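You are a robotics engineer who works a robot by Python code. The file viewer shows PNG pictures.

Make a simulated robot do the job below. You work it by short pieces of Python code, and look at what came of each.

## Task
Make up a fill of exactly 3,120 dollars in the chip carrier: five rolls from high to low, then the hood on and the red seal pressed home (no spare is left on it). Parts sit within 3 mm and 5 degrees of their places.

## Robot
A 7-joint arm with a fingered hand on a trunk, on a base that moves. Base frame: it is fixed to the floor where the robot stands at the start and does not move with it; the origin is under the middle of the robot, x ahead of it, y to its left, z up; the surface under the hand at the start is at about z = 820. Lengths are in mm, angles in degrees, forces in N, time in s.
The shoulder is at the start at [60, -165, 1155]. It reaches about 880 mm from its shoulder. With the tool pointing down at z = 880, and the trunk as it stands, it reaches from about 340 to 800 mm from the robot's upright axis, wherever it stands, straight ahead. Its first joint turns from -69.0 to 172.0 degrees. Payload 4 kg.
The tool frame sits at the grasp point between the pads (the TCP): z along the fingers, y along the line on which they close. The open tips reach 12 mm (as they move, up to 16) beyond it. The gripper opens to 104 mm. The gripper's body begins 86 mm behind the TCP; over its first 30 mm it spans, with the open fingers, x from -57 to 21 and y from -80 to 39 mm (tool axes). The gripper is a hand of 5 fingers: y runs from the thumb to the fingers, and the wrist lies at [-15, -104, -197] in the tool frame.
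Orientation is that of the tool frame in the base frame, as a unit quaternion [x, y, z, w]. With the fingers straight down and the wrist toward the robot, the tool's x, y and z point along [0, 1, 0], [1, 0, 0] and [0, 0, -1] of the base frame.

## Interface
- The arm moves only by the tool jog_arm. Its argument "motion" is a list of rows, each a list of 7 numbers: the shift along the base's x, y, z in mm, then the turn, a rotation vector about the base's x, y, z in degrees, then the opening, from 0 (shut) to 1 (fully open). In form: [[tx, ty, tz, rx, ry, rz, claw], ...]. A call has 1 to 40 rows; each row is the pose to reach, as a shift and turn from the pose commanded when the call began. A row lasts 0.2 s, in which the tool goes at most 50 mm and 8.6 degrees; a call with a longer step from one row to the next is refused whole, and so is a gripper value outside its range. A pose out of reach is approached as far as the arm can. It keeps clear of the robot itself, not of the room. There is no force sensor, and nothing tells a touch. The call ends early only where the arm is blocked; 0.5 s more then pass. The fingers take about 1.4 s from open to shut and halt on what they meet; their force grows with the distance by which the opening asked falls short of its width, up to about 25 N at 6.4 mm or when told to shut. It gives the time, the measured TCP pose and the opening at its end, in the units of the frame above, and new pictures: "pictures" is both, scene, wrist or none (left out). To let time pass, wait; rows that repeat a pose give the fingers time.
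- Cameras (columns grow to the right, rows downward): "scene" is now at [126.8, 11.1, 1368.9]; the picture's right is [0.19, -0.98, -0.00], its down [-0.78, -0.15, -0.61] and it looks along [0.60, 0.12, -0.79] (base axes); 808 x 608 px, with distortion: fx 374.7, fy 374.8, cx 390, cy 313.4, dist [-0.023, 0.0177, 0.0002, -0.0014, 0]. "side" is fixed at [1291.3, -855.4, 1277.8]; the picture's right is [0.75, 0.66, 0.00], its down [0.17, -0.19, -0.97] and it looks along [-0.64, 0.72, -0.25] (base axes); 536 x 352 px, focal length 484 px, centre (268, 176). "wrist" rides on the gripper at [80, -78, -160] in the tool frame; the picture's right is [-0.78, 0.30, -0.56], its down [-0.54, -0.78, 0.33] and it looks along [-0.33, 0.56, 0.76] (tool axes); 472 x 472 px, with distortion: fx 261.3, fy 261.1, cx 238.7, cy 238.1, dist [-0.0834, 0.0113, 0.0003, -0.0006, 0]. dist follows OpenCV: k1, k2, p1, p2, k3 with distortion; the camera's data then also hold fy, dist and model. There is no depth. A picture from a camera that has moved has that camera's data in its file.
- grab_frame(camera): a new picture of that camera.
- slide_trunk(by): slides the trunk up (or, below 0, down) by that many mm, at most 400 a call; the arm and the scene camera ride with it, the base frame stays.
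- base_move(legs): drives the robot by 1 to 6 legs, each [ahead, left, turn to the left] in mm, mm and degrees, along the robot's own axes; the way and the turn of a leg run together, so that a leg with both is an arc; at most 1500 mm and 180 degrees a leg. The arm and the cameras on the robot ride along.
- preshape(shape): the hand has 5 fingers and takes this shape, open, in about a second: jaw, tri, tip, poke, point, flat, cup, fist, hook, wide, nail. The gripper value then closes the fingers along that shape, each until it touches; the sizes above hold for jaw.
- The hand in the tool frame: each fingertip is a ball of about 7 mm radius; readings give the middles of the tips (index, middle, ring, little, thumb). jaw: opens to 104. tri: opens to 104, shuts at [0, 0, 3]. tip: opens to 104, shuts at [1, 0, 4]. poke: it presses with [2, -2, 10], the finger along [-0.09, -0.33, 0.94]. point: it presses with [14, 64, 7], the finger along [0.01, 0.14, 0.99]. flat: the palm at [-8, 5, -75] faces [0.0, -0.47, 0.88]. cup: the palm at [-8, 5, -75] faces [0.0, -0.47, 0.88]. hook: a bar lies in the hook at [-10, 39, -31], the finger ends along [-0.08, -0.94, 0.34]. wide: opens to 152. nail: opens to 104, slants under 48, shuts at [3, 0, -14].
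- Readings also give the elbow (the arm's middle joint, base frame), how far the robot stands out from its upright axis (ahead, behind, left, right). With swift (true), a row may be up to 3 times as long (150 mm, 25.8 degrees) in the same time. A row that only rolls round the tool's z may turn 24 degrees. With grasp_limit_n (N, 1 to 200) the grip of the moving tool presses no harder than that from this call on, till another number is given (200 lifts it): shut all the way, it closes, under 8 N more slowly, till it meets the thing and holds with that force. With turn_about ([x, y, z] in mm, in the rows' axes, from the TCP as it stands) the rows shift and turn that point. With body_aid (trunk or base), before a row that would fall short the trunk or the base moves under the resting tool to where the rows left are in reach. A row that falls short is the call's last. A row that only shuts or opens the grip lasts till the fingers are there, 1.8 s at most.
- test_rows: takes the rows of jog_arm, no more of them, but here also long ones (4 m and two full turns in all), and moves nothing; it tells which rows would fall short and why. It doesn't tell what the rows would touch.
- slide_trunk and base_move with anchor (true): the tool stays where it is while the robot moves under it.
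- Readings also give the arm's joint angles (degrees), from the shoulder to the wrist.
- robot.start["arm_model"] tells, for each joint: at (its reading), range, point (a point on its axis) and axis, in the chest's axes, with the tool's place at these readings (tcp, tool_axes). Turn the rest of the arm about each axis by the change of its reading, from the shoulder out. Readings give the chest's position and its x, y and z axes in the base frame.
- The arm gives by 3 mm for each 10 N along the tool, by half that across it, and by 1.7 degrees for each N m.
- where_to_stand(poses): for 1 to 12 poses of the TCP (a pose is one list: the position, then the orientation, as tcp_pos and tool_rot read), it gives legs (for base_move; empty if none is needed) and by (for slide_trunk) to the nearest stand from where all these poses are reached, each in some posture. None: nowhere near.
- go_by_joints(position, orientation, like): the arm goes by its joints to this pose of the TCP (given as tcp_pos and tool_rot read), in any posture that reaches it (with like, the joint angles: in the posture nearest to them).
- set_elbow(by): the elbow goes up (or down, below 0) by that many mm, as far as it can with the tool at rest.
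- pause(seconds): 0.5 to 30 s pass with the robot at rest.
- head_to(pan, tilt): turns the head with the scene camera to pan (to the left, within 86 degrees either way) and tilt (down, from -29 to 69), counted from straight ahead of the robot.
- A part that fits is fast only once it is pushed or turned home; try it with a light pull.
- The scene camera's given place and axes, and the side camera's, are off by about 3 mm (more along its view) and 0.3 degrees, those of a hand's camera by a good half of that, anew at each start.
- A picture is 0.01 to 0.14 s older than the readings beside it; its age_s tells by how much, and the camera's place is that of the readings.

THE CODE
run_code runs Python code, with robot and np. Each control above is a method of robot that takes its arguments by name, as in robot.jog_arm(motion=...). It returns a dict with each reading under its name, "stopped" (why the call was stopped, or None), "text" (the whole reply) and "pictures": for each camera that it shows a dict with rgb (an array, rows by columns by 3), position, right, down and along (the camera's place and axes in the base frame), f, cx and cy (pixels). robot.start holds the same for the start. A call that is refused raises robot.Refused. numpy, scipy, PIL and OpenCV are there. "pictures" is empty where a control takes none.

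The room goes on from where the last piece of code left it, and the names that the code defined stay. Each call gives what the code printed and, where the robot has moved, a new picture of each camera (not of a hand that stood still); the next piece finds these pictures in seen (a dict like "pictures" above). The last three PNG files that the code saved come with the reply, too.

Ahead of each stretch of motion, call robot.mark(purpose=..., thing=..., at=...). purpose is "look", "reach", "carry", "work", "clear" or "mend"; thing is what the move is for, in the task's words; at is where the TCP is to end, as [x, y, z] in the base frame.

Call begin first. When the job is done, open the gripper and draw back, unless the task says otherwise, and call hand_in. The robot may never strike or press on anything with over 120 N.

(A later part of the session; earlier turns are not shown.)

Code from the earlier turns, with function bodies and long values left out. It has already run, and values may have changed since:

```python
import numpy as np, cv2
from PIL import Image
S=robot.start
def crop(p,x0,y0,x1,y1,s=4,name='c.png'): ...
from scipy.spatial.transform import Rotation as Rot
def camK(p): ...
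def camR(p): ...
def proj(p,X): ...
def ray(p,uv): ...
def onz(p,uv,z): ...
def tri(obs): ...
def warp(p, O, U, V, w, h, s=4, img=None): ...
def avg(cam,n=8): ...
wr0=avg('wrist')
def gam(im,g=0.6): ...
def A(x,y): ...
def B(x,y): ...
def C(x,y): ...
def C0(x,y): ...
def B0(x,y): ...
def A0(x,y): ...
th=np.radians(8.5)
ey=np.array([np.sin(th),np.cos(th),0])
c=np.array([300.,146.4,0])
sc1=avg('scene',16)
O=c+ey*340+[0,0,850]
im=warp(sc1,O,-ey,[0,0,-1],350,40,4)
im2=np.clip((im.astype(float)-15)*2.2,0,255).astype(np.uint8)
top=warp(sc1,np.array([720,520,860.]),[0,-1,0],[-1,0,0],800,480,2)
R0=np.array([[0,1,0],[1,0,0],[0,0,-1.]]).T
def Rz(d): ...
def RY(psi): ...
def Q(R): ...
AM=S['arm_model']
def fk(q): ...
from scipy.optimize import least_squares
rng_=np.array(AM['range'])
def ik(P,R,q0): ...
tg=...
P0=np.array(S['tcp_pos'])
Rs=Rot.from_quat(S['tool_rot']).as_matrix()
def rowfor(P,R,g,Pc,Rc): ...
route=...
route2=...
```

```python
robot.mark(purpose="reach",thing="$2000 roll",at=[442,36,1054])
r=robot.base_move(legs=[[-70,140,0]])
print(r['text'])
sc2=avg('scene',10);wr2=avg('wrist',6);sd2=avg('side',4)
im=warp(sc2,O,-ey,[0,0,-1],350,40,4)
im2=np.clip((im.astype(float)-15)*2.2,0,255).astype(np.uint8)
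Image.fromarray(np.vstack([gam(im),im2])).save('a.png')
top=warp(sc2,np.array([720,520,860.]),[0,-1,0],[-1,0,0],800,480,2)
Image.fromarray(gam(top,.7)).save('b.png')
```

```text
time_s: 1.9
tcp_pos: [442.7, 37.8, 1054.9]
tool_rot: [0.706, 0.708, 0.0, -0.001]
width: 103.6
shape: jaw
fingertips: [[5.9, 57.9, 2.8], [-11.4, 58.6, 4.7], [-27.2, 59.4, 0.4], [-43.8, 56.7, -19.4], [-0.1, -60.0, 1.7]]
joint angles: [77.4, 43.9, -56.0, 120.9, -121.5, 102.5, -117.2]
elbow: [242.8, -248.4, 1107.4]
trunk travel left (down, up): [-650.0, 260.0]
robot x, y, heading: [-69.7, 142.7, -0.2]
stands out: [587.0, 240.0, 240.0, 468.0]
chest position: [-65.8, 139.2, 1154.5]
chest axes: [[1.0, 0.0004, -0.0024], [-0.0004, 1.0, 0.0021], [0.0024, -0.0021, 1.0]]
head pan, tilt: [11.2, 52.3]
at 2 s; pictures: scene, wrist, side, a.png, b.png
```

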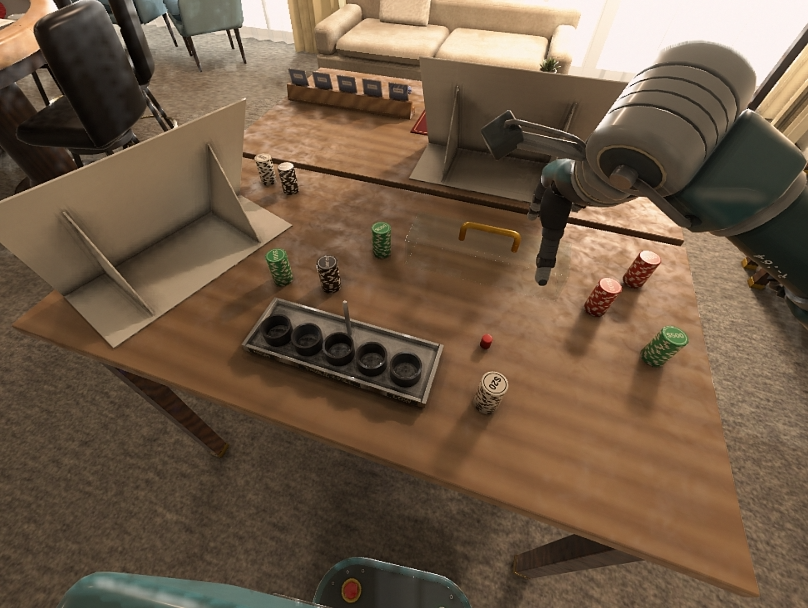

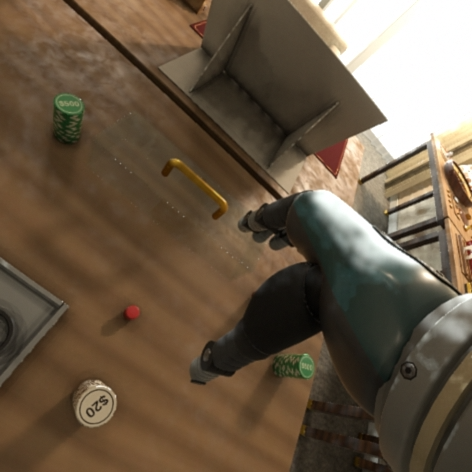

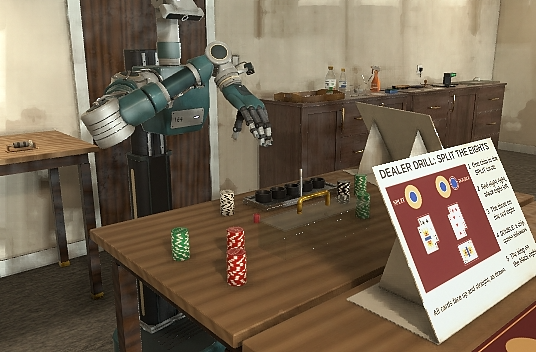

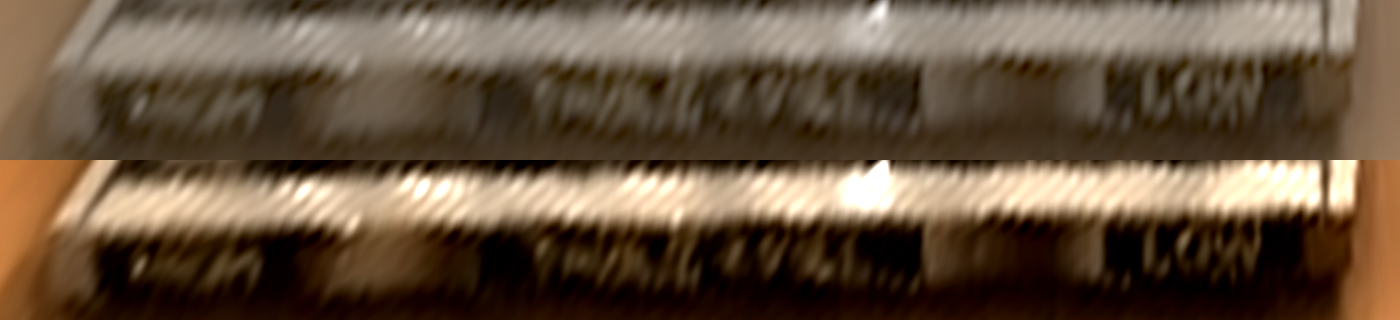

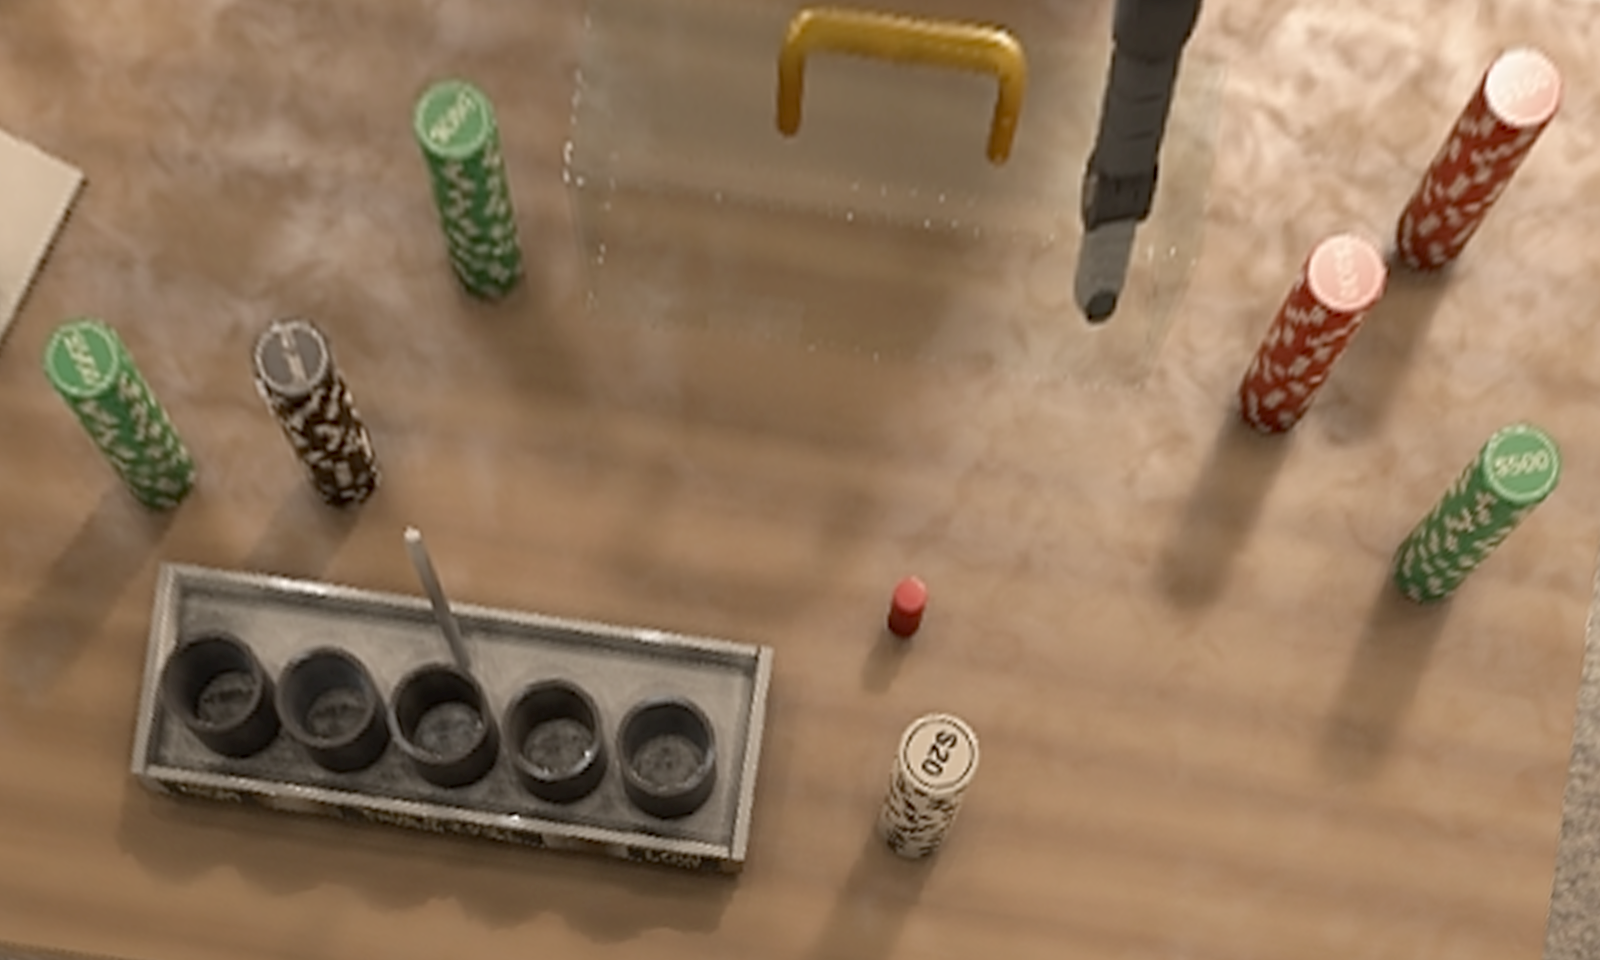

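```python
robot.mark(purpose="reach",thing="$2000 roll",at=[516,361,876])
r=robot.preshape(shape="tri")
print(r['text'])
ST=r
sd3=avg('side',6); wr3=avg('wrist',4)
crop(sd3,205,55,295,155,10,'a.png')
crop(gam(wr3['rgb']),150,150,400,420,4,'b.png')
```

```text
time_s: 2.8
tcp_pos: [442.6, 37.4, 1054.6]
tool_rot: [0.707, 0.707, 0.0, -0.001]
width: 102.0
shape: tri
fingertips: [[8.3, 57.8, 2.7], [-9.2, 58.8, 4.2], [-25.0, -7.1, -53.4], [-36.9, -9.2, -57.7], [-0.1, -60.0, 1.7]]
joint angles: [77.4, 43.9, -56.0, 120.8, -121.5, 102.5, -117.2]
elbow: [242.8, -248.4, 1107.4]
trunk travel left (down, up): [-650.0, 260.0]
robot x, y, heading: [-69.9, 143.1, -0.2]
stands out: [587.0, 240.0, 240.0, 468.0]
chest position: [-65.9, 139.2, 1154.5]
chest axes: [[1.0, 0.0002, -0.0025], [-0.0002, 1.0, 0.0025], [0.0025, -0.0025, 1.0]]
head pan, tilt: [11.2, 52.3]
at 3 s; pictures: scene, wrist, side, a.png, b.png
```

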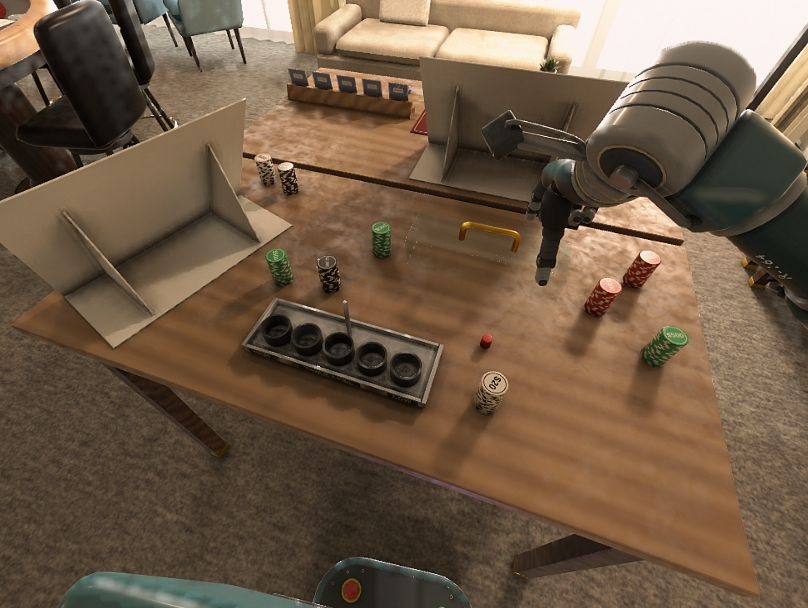

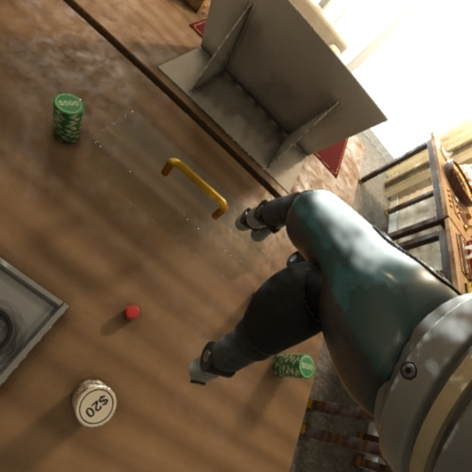

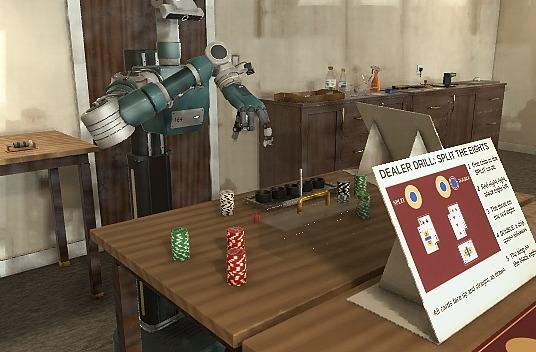

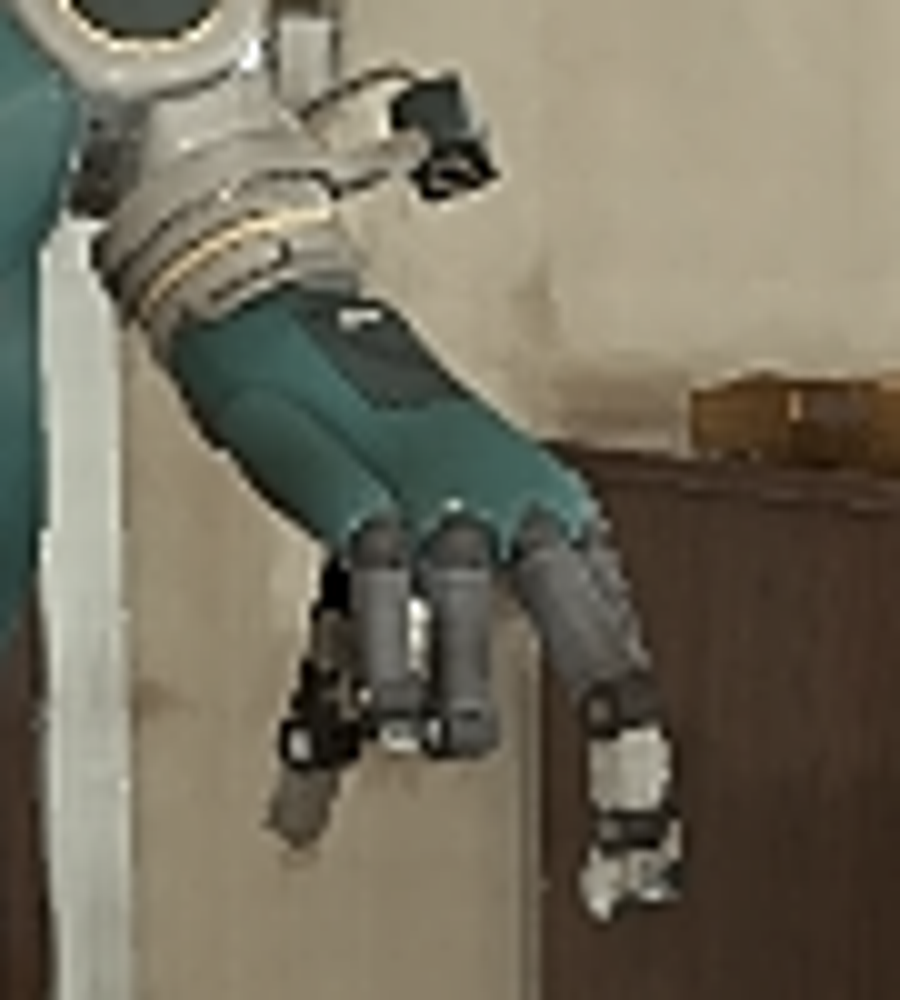

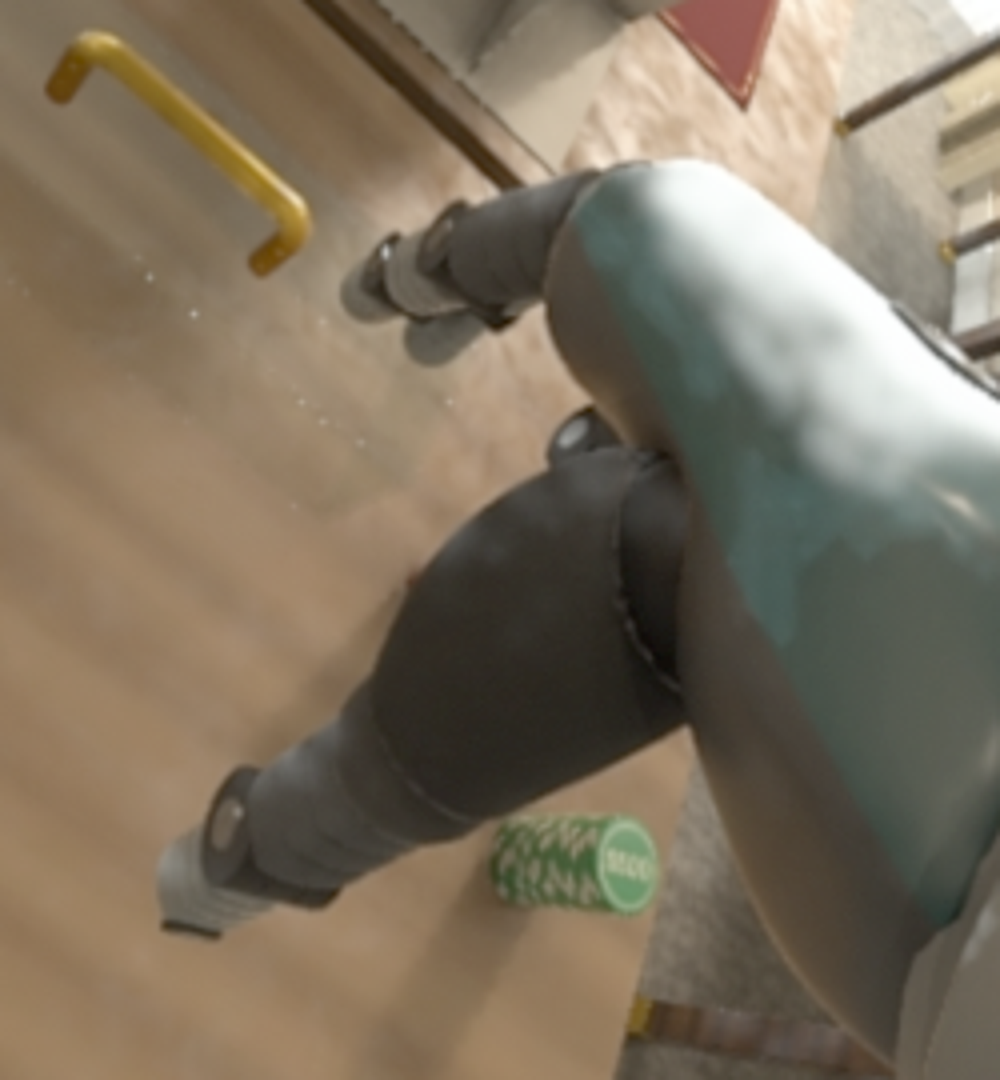

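```python
from PIL import ImageDraw
def pose(r): return np.array(r['tcp_pos']),Rot.from_quat(r['tool_rot']).as_matrix()
def overlay(p,box,s,pts=[],lines=[],name='a.png',g=0.7,r=3):
    im=Image.fromarray(gam(p['rgb'],g)).crop(box).resize((int((box[2]-box[0])*s),int((box[3]-box[1])*s)),Image.BICUBIC)
    d=ImageDraw.Draw(im)
    f=lambda X:(proj(p,X)+.5-np.array(box[:2]))*s-.5
    for X in pts:
        u,v=f(X)[0]; d.ellipse([u-r,v-r,u+r,v+r],outline=(255,0,255))
    for L in lines:
        col=(0,255,255)
        if isinstance(L,tuple): L,col=L
        d.line([tuple(x) for x in f(L)],fill=col,width=1)
    if name: im.save(name)
    return im
Pt,Rt=pose(ST)
tw=lambda v: Pt+Rt@np.array(v,float)
lines=[[tw([x,y,z]) for y in (-20,0,20,40,60)] for x in(-28,) for z in (-20,-30,-40,-50)]
lines+=[[tw([-28,y,z]) for z in (-20,-50)] for y in (0,20,40)]
overlay(sd3,(220,95,290,155),14,[tw(t) for t in ST['fingertips']]+[Pt],lines,'a.png')
overlay(wr3,(150,150,400,420),4,[tw(t) for t in ST['fingertips']]+[Pt],[],'b.png')
sc3=avg('scene',4)
overlay(sc3,(510,160,620,300),8,[tw(t) for t in ST['fingertips']]+[Pt],lines,'c.png')
print(wr3['position'],Rt.T@(wr3['position']-Pt),Rt.T@camR(wr3).T*100)
```

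```text
[ 364.9  116.3 1214.9] [  79.1  -77.9 -160.1] [[-77.7 -53.4 -33.4]
 [ 29.6 -77.8  55.4]
 [-55.6  33.2  76.2]]
at 3 s; pictures: a.png, b.png, c.png
```

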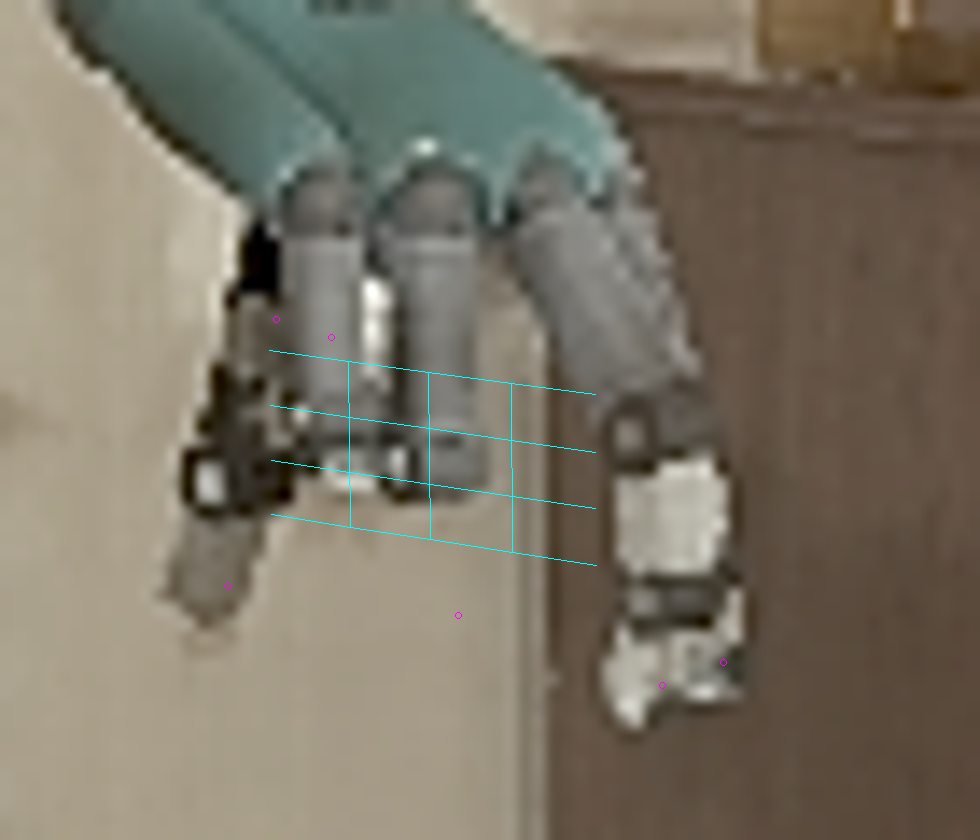

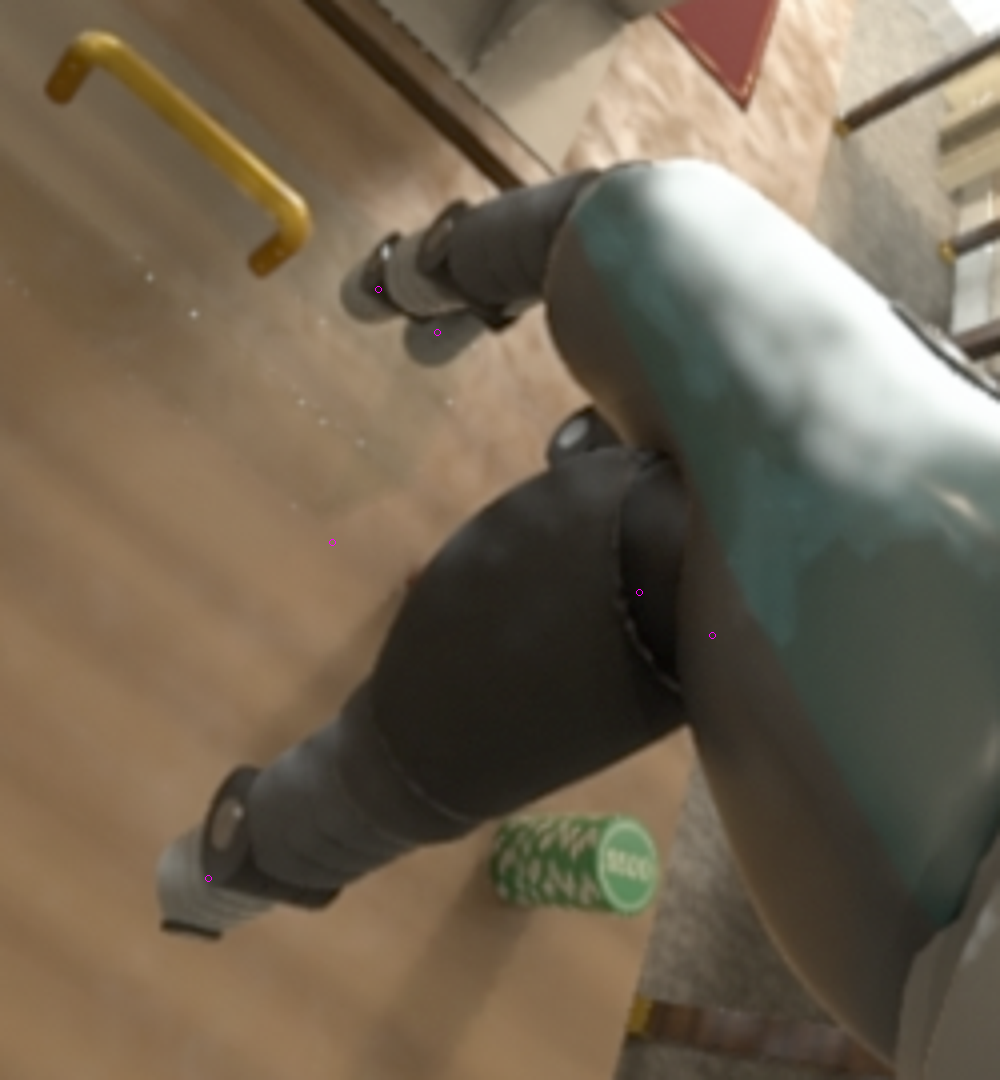

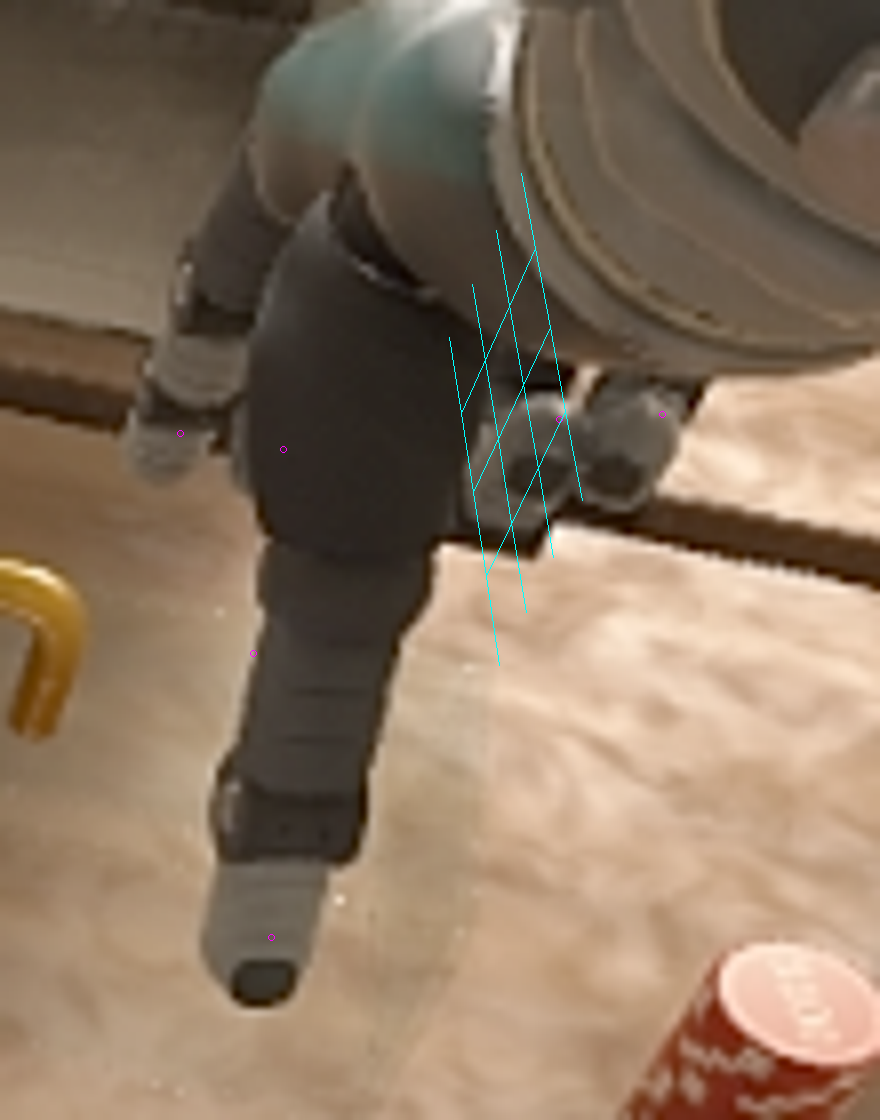

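```python
def RYT(psi,tilt=0): # tilt>0 leans the hand toward tool +x
    return RY(psi)@Rot.from_euler('y',-tilt,degrees=True).as_matrix()
print(RYT(0,15)[:,2]*100)
Pt,Rt=pose(ST)
for psi,tl in [(-53,0),(-48,0),(-48,-10),(-60,0),(-70,0),(60,0),(60,15),(55,20),(70,15)]:
    rows=[rowfor(P,RYT(a,b),.6,Pt,Rt) for P,a,b in [([630,284,960],psi/2,tl),([630,284,878],psi/2,tl),([630,284,990],psi/2,tl),([364,299,990],psi,tl),([364,299,888],psi,tl)]]
    t=robot.test_rows(motion=rows)['text'].split('\n')[0]
    q,e=ik(np.array([364,299,888.])-np.array(ST['chest position']),RYT(psi,tl),np.array(AM['at']))
    print(psi,tl,t,q,round(e,1),fk(q)[2][3])
```

```text
[  0.  -25.9 -96.6]
-53 0 every row is in reach [ 102.5  -14.9 -112.9   88.6  -93.1   97.6  -26.5] 0.0 [374.8 -57.   63.5]
-48 0 every row is in reach [ 102.7  -13.9 -112.8   91.   -95.7   96.3  -29.4] 0.0 [376.2 -62.4  65.2]
-48 -10 every row is in reach [ 103.2  -11.4 -113.3   99.  -103.2   93.5  -18.4] 0.0 [379.6 -76.5  68.7]
-60 0 every row is in reach [ 102.   -16.  -113.1   85.2  -89.4   99.3  -22.5] 0.0 [373.1 -50.3  60.5]
-70 0 every row is in reach [ 101.2  -17.4 -113.2   80.3  -84.5  101.5  -16.7] 0.0 [371.2 -42.5  55.2]
60 0 every row is in reach [  92.4   18.  -104.9  110.9 -119.5   46.7 -133.7] 0.0 [ 386.3 -248.9    9.9]
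60 15 every row is in reach [  94.9   12.1 -107.7  115.  -133.5   58.7 -125. ] 0.0 [ 392.7 -214.8   23.9]
55 20 every row is in reach [  96.6    7.6 -109.7  115.4 -136.5   66.3 -117.4] 0.0 [ 395.  -188.5   33.8]
70 15 every row is in reach [  96.4   14.3 -109.4  114.6 -130.3   49.5 -135.5] 0.0 [ 389.8 -227.6   32.2]
at 3 s; pictures: scene, wrist, side
```

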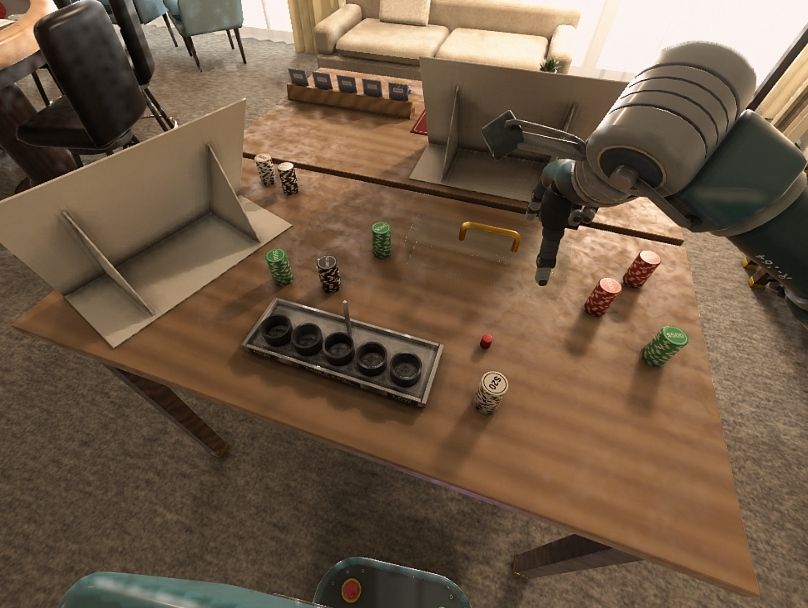

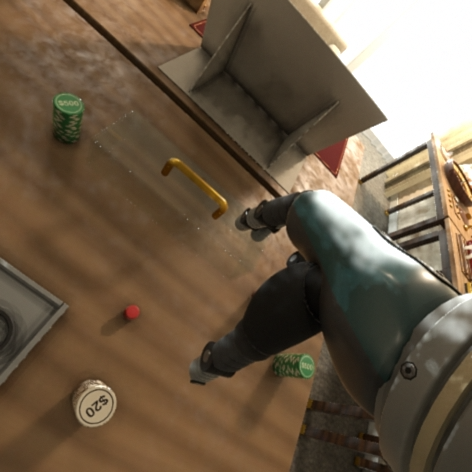

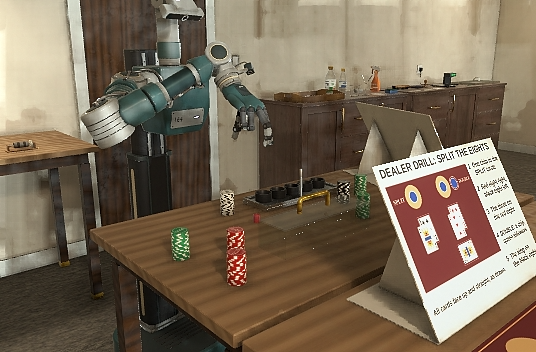

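```python
from scipy.spatial.transform import Slerp
CMD={'P':np.array(ST['tcp_pos']),'R':Rot.from_quat(ST['tool_rot']).as_matrix(),'g':1.0}
def plan(wps,vmax=44,wmax=7.5,acc=16,rad=40,vend=None):
    # wps: list of (P,R,g); rounded corners, eased ends; one row per 0.2 s
    pts=[(CMD['P'],CMD['R'],CMD['g'])]+[(np.array(P,float),R,g) for P,R,g in wps]
    R_0=CMD['R']; V=[]; prev=np.zeros(3)
    for P,R,g in pts:
        rv=np.degrees(Rot.from_matrix(R@R_0.T).as_rotvec())
        V.append(np.r_[P,rv,g])
    V=np.array(V)
    def L(a,b): return max(np.linalg.norm((a-b)[:3]),np.linalg.norm((a-b)[3:6])*vmax/wmax,1e-6)
    D=[V[0]]
    for i in range(1,len(V)-1):
        la,lb=L(V[i],V[i-1]),L(V[i],V[i+1])
        rr=rad[i-1] if hasattr(rad,'__len__') else rad
        a=V[i]+(V[i-1]-V[i])*min(.5 if i>1 else .9,rr/la); b=V[i]+(V[i+1]-V[i])*min(.5 if i<len(V)-2 else .9,rr/lb)
        for t in np.linspace(0,1,15): D.append((1-t)**2*a+2*t*(1-t)*V[i]+t*t*b)
    D.append(V[-1]);D=np.array(D)
    s=np.r_[0,np.cumsum([L(D[i],D[i+1]) for i in range(len(D)-1)])]
    tot=s[-1]; n=1
    while True:
        v=np.array([min(vmax,acc*(i+.7),(vend or acc)*(n-i-.4)) for i in range(n)])
        if v.sum()>=tot: break
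        n+=1
    ss=np.cumsum(v)*tot/v.sum()
    rows=np.array([[np.interp(x,s,D[:,k]) for k in range(7)] for x in ss])
    rows[:,:3]-=CMD['P']; rows[:,6]=np.clip(rows[:,6],0,1)
    return rows,pts[-1]
LOG=[]
def go(wps,hold=0,show=True,test=False,**k):
    global ST
    kw={a:k.pop(a) for a in ('grasp_limit_n',) if a in k}
    rows,end=plan(wps,**k)
    rows=[list(map(float,r)) for r in rows]+[list(map(float,rows[-1]))]*hold
    if test:
        print(len(rows),robot.test_rows(motion=rows)['text'].split('\n')[0]); return
    r=robot.jog_arm(motion=rows,**kw)
    CMD.update(P=end[0],R=end[1],g=end[2]); ST=r
    if show: rep(r,len(rows))
    return r
def rep(r,n=0):
    P,R=pose(r)
    print('rows',n,'t',r['time_s'],'stopped',r['stopped'],'P',P,'dP',P-CMD['P'],'dR',np.degrees(Rot.from_matrix(R@CMD['R'].T).as_rotvec()).round(2).tolist(),'w',r['width'],'\n tips',r['fingertips'],'\n q',r['joint angles'],'chest',r['chest position'])
    if r['stopped']: print(r['text'])
def grip(g,n=1,**kw):
    global ST
    r=robot.jog_arm(motion=[[0,0,0,0,0,0,g]]*n,**kw); CMD['g']=g; ST=r; rep(r,n); return r
robot.mark(purpose="reach",thing="$2000 roll",at=[516,361,877])
go([([490,290,1000],RY(16),.72),([515,361,930],RY(20),.62)],rad=80)
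W={}; SC={}
def shot(n,k=4):
    p=avg('wrist',k); p['st']=ST; W[n]=p; return p
p=shot('k_hover')
crop(gam(p['rgb'],.7),0,100,330,472,3.5,'a.png')
```

```text
rows 11 t 6.2 stopped None P [514.  361.2 930.6] dP [-1.   0.2  0.6] dR [0.0, 0.0, -0.3] w 64.8 
 tips [[7.8, 39.1, 4.5], [-8.3, 39.1, 3.8], [-24.4, -6.9, -55.3], [-37.0, -8.2, -62.4], [-0.5, -39.4, 2.8]] 
 q [75.6, -2.4, -76.1, 76.7, -138.3, 79.1, -123.8] chest [-65.3, 142.1, 1156.8]
at 6 s; pictures: scene, wrist, side, a.png
```

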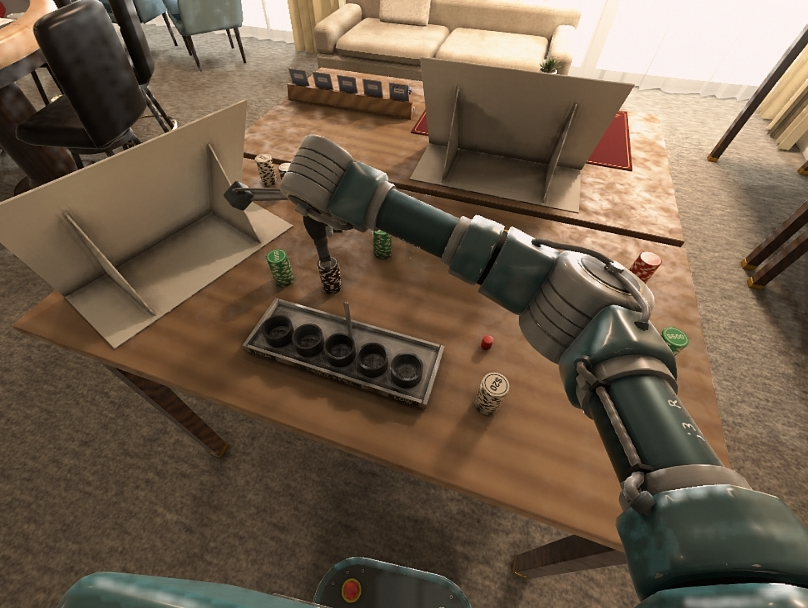

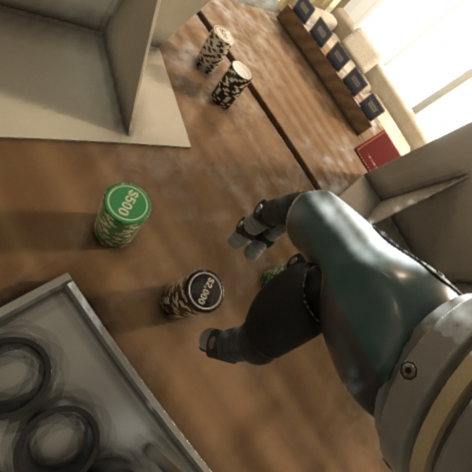

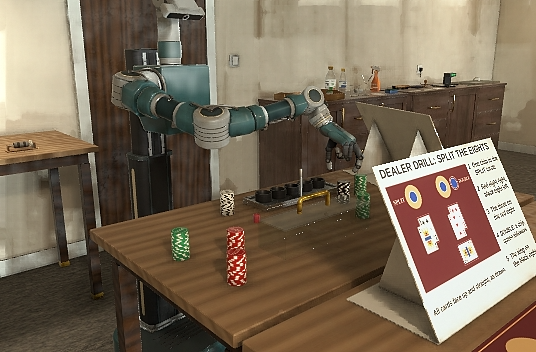

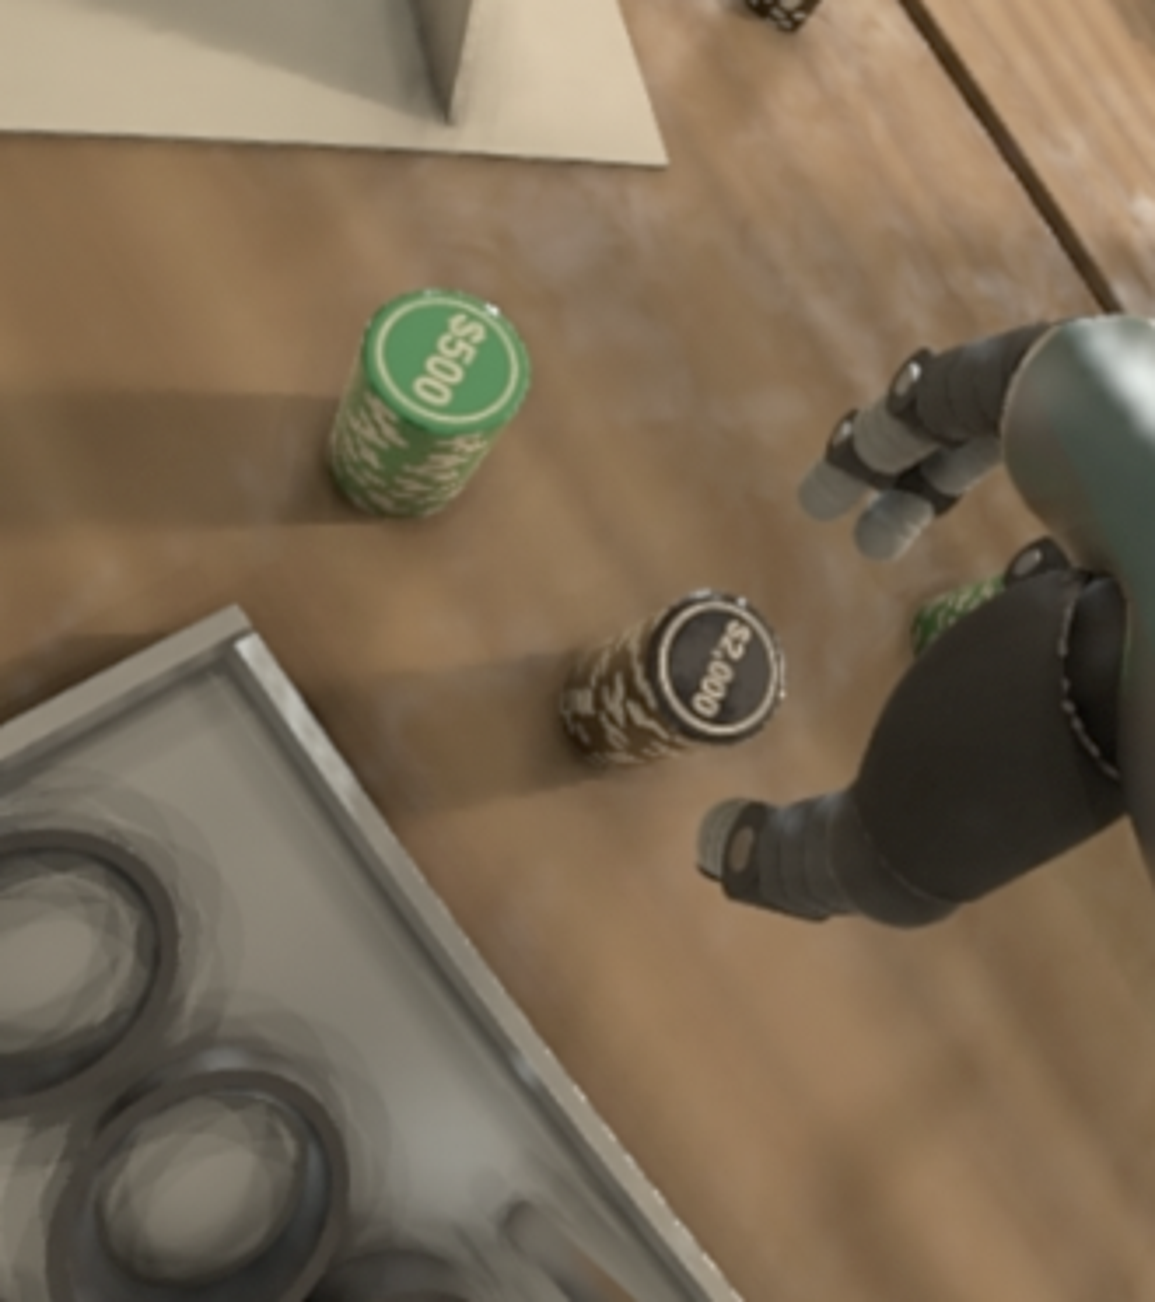

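```python
from scipy.ndimage import map_coordinates
from scipy.optimize import minimize
def circ(c,r,n=72,a0=0,a1=360):
    a=np.radians(np.linspace(a0,a1,n)); return np.array(c,float)+r*np.c_[np.cos(a),np.sin(a),0*a]
def samp(img,uv): return map_coordinates(img,[uv[:,1],uv[:,0]],order=1,mode='nearest')
def ringpts(p,c,r,sign=1,w=2.2,n=48,ch=None):
    g=p['rgb'].astype(float); g=g.mean(2) if ch is None else g[...,ch]
    out=[]
    for a in np.linspace(0,2*np.pi,n,endpoint=False):
        d=np.array([np.cos(a),np.sin(a),0]); rs=np.arange(r-w,r+w+.01,.1)
        X=np.array(c)+rs[:,None]*d; uv=proj(p,X)
        v=sign*map_coordinates(g,[uv[:,1],uv[:,0]],order=3,mode='nearest',prefilter=False)
        i=np.argmax(v)
        if 0<i<len(rs)-1: out.append(uv[i])
    return np.array(out)
def fitcirc(XY):
    f=lambda x: np.hypot(XY[:,0]-x[0],XY[:,1]-x[1])-x[2]
    s=least_squares(f,[XY[:,0].mean(),XY[:,1].mean(),16],loss='soft_l1',f_scale=.2); return s.x,np.median(np.abs(s.fun))
def findring(p,c,r=16.3,sign=1,search=6):
    g=p['rgb'].astype(float).mean(2); best=None
    for dx in np.arange(-search,search+.1,.5):
        for dy in np.arange(-search,search+.1,.5):
            cc=np.array(c,float)+[dx,dy,0]
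            v=sign*(samp(g,proj(p,circ(cc,r,40)))-samp(g,proj(p,circ(cc,r-2,40)))*.5-samp(g,proj(p,circ(cc,r+1.8,40)))*.5)
            sc_=np.median(v)+v.mean()
            if best is None or sc_>best[0]: best=(sc_,cc)
    c=best[1]
    for it in range(2):
        uv=ringpts(p,c,r,sign,w=1.8); x,e=fitcirc(onz(p,uv,c[2])); c=np.array([x[0],x[1],c[2]]); r=x[2]
    return c,r,e,uv
np.set_printoptions(precision=2)
OBS=[]
for nm,pp,c,sg in [('k',p,[516,361,886],1),('gL',p,[515,460,886],1),('white',wr3,[327,53,886],-1),('gM',wr3,[630,284,886],1),('r1',wr0,[558,-140,886],1),('r2',wr0,[646,-225,886],1),('gR',wr3,[466,-224,886],1)]:
    cc,r_,e,uv=findring(pp,c,sign=sg); print(nm,cc,round(r_,2),round(e,2),len(uv)); OBS.append((nm,pp,uv))
for nm,c,sg in [('k',[516,361,886],1),('gL',[515,460,886],1),('white',[327,53,886],-1),('gM',[630,284,886],1),('r1',[558,-140,886],1),('gR',[466,-224,886],1)]:
    for pp in (sc1,sc2):
        cc,r_,e,uv=findring(pp,c,sign=sg); print('scene',nm,cc,round(r_,2),round(e,2),len(uv))
w=lambda i,z=860: np.array([364,299,z])+ey*58*(3-i)
overlay(p,(0,160,260,472),4,[],[circ([516,361,886],19.5),circ([516,361,820],19.5),circ([515.5,459.7,886],19.5),circ([515.5,459.7,820],19.5)]+[circ(w(i),rr) for i in(1,2) for rr in(22,26)],'a.png')
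```

```text
k [518.81 365.02 886.  ] 15.73 0.03 48
gL [517.67 464.89 886.  ] 15.71 0.0 47
white [327.43  54.35 886.  ] 15.71 0.01 48
gM [629.78 286.24 886.  ] 15.56 0.09 47
r1 [ 559.02 -140.07  886.  ] 15.68 0.1 48
r2 [ 647.78 -225.06  886.  ] 15.69 0.12 27
gR [ 466.75 -223.91  886.  ] 15.64 0.1 39
scene k [518.11 362.24 886.  ] 15.62 0.22 41
scene k [517.12 363.2  886.  ] 15.49 0.1 43
scene gL [517.1  461.06 886.  ] 15.61 0.18 47
scene gL [516.42 462.44 886.  ] 15.55 0.11 46
scene white [329.36  54.88 886.  ] 15.57 0.09 48
scene white [328.63  56.   886.  ] 15.64 0.1 48
scene gM [630.18 285.43 886.  ] 15.1 0.3 45
scene gM [630.09 286.69 886.  ] 15.4 0.23 44
scene r1 [ 557.93 -138.39  886.  ] 15.44 0.11 48
scene r1 [ 556.99 -137.08  886.  ] 15.09 0.21 45
scene gR [ 467.13 -221.98  886.  ] 15.65 0.1 48
scene gR [ 466.85 -220.54  886.  ] 15.87 0.18 47
at 6 s; pictures: a.png
```

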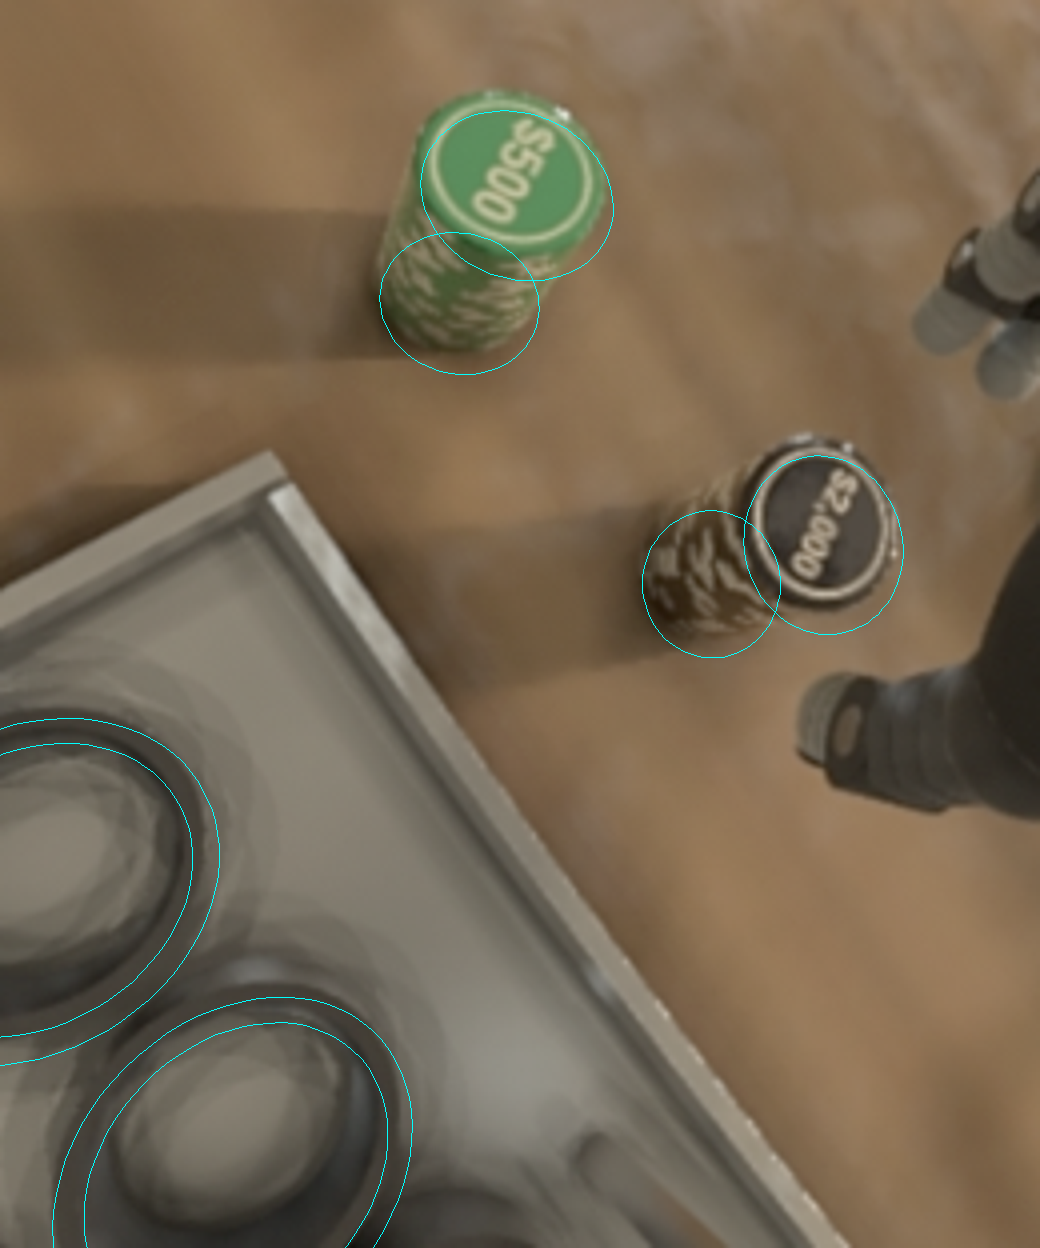

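```python
def gorows(wps,tail=[],show=True,**k):
    # path, then rows that only change the grip
    global ST
    kw={a:k.pop(a) for a in ('grasp_limit_n',) if a in k}
    rows,end=plan(wps,**k)
    rows=[list(map(float,r)) for r in rows]
    for g in tail: rows.append(rows[-1][:6]+[g])
    r=robot.jog_arm(motion=rows,**kw)
    CMD.update(P=end[0],R=end[1],g=rows[-1][6]); ST=r
    if show: rep(r,len(rows))
    return r
dP=pose(ST)[0]-CMD['P']
tgt=np.array([518.5,364.7,877])-RY(20)@[0,.6,0]-dP
gorows([(tgt+[0,0,22],RY(20),.56),(tgt,RY(20),.52)],tail=[.0],rad=15,acc=12,grasp_limit_n=18)
p=shot('k_grip')
Pt,Rt=pose(ST)
overlay(p,(150,200,330,380),6,[Pt+Rt@np.array(t) for t in ST['fingertips']],[circ([518.8,365,886],15.7),circ([518.8,365,820],19.3)],'a.png')
```

```text
rows 5 t 9.1 stopped None P [519.  366.  876.2] dP [ 0.06  1.71 -0.2 ] dR [-0.07, -0.09, 0.11] w 31.2 
 tips [[9.7, 21.0, 4.2], [-7.4, 21.9, 4.1], [-25.1, -7.0, -60.4], [-35.6, -6.6, -67.2], [-0.7, -25.1, 3.4]] 
 q [77.7, -2.3, -88.0, 73.2, -134.7, 68.9, -118.3] chest [-65.3, 142.1, 1157.3]
at 9 s; pictures: scene, wrist, side, a.png
```

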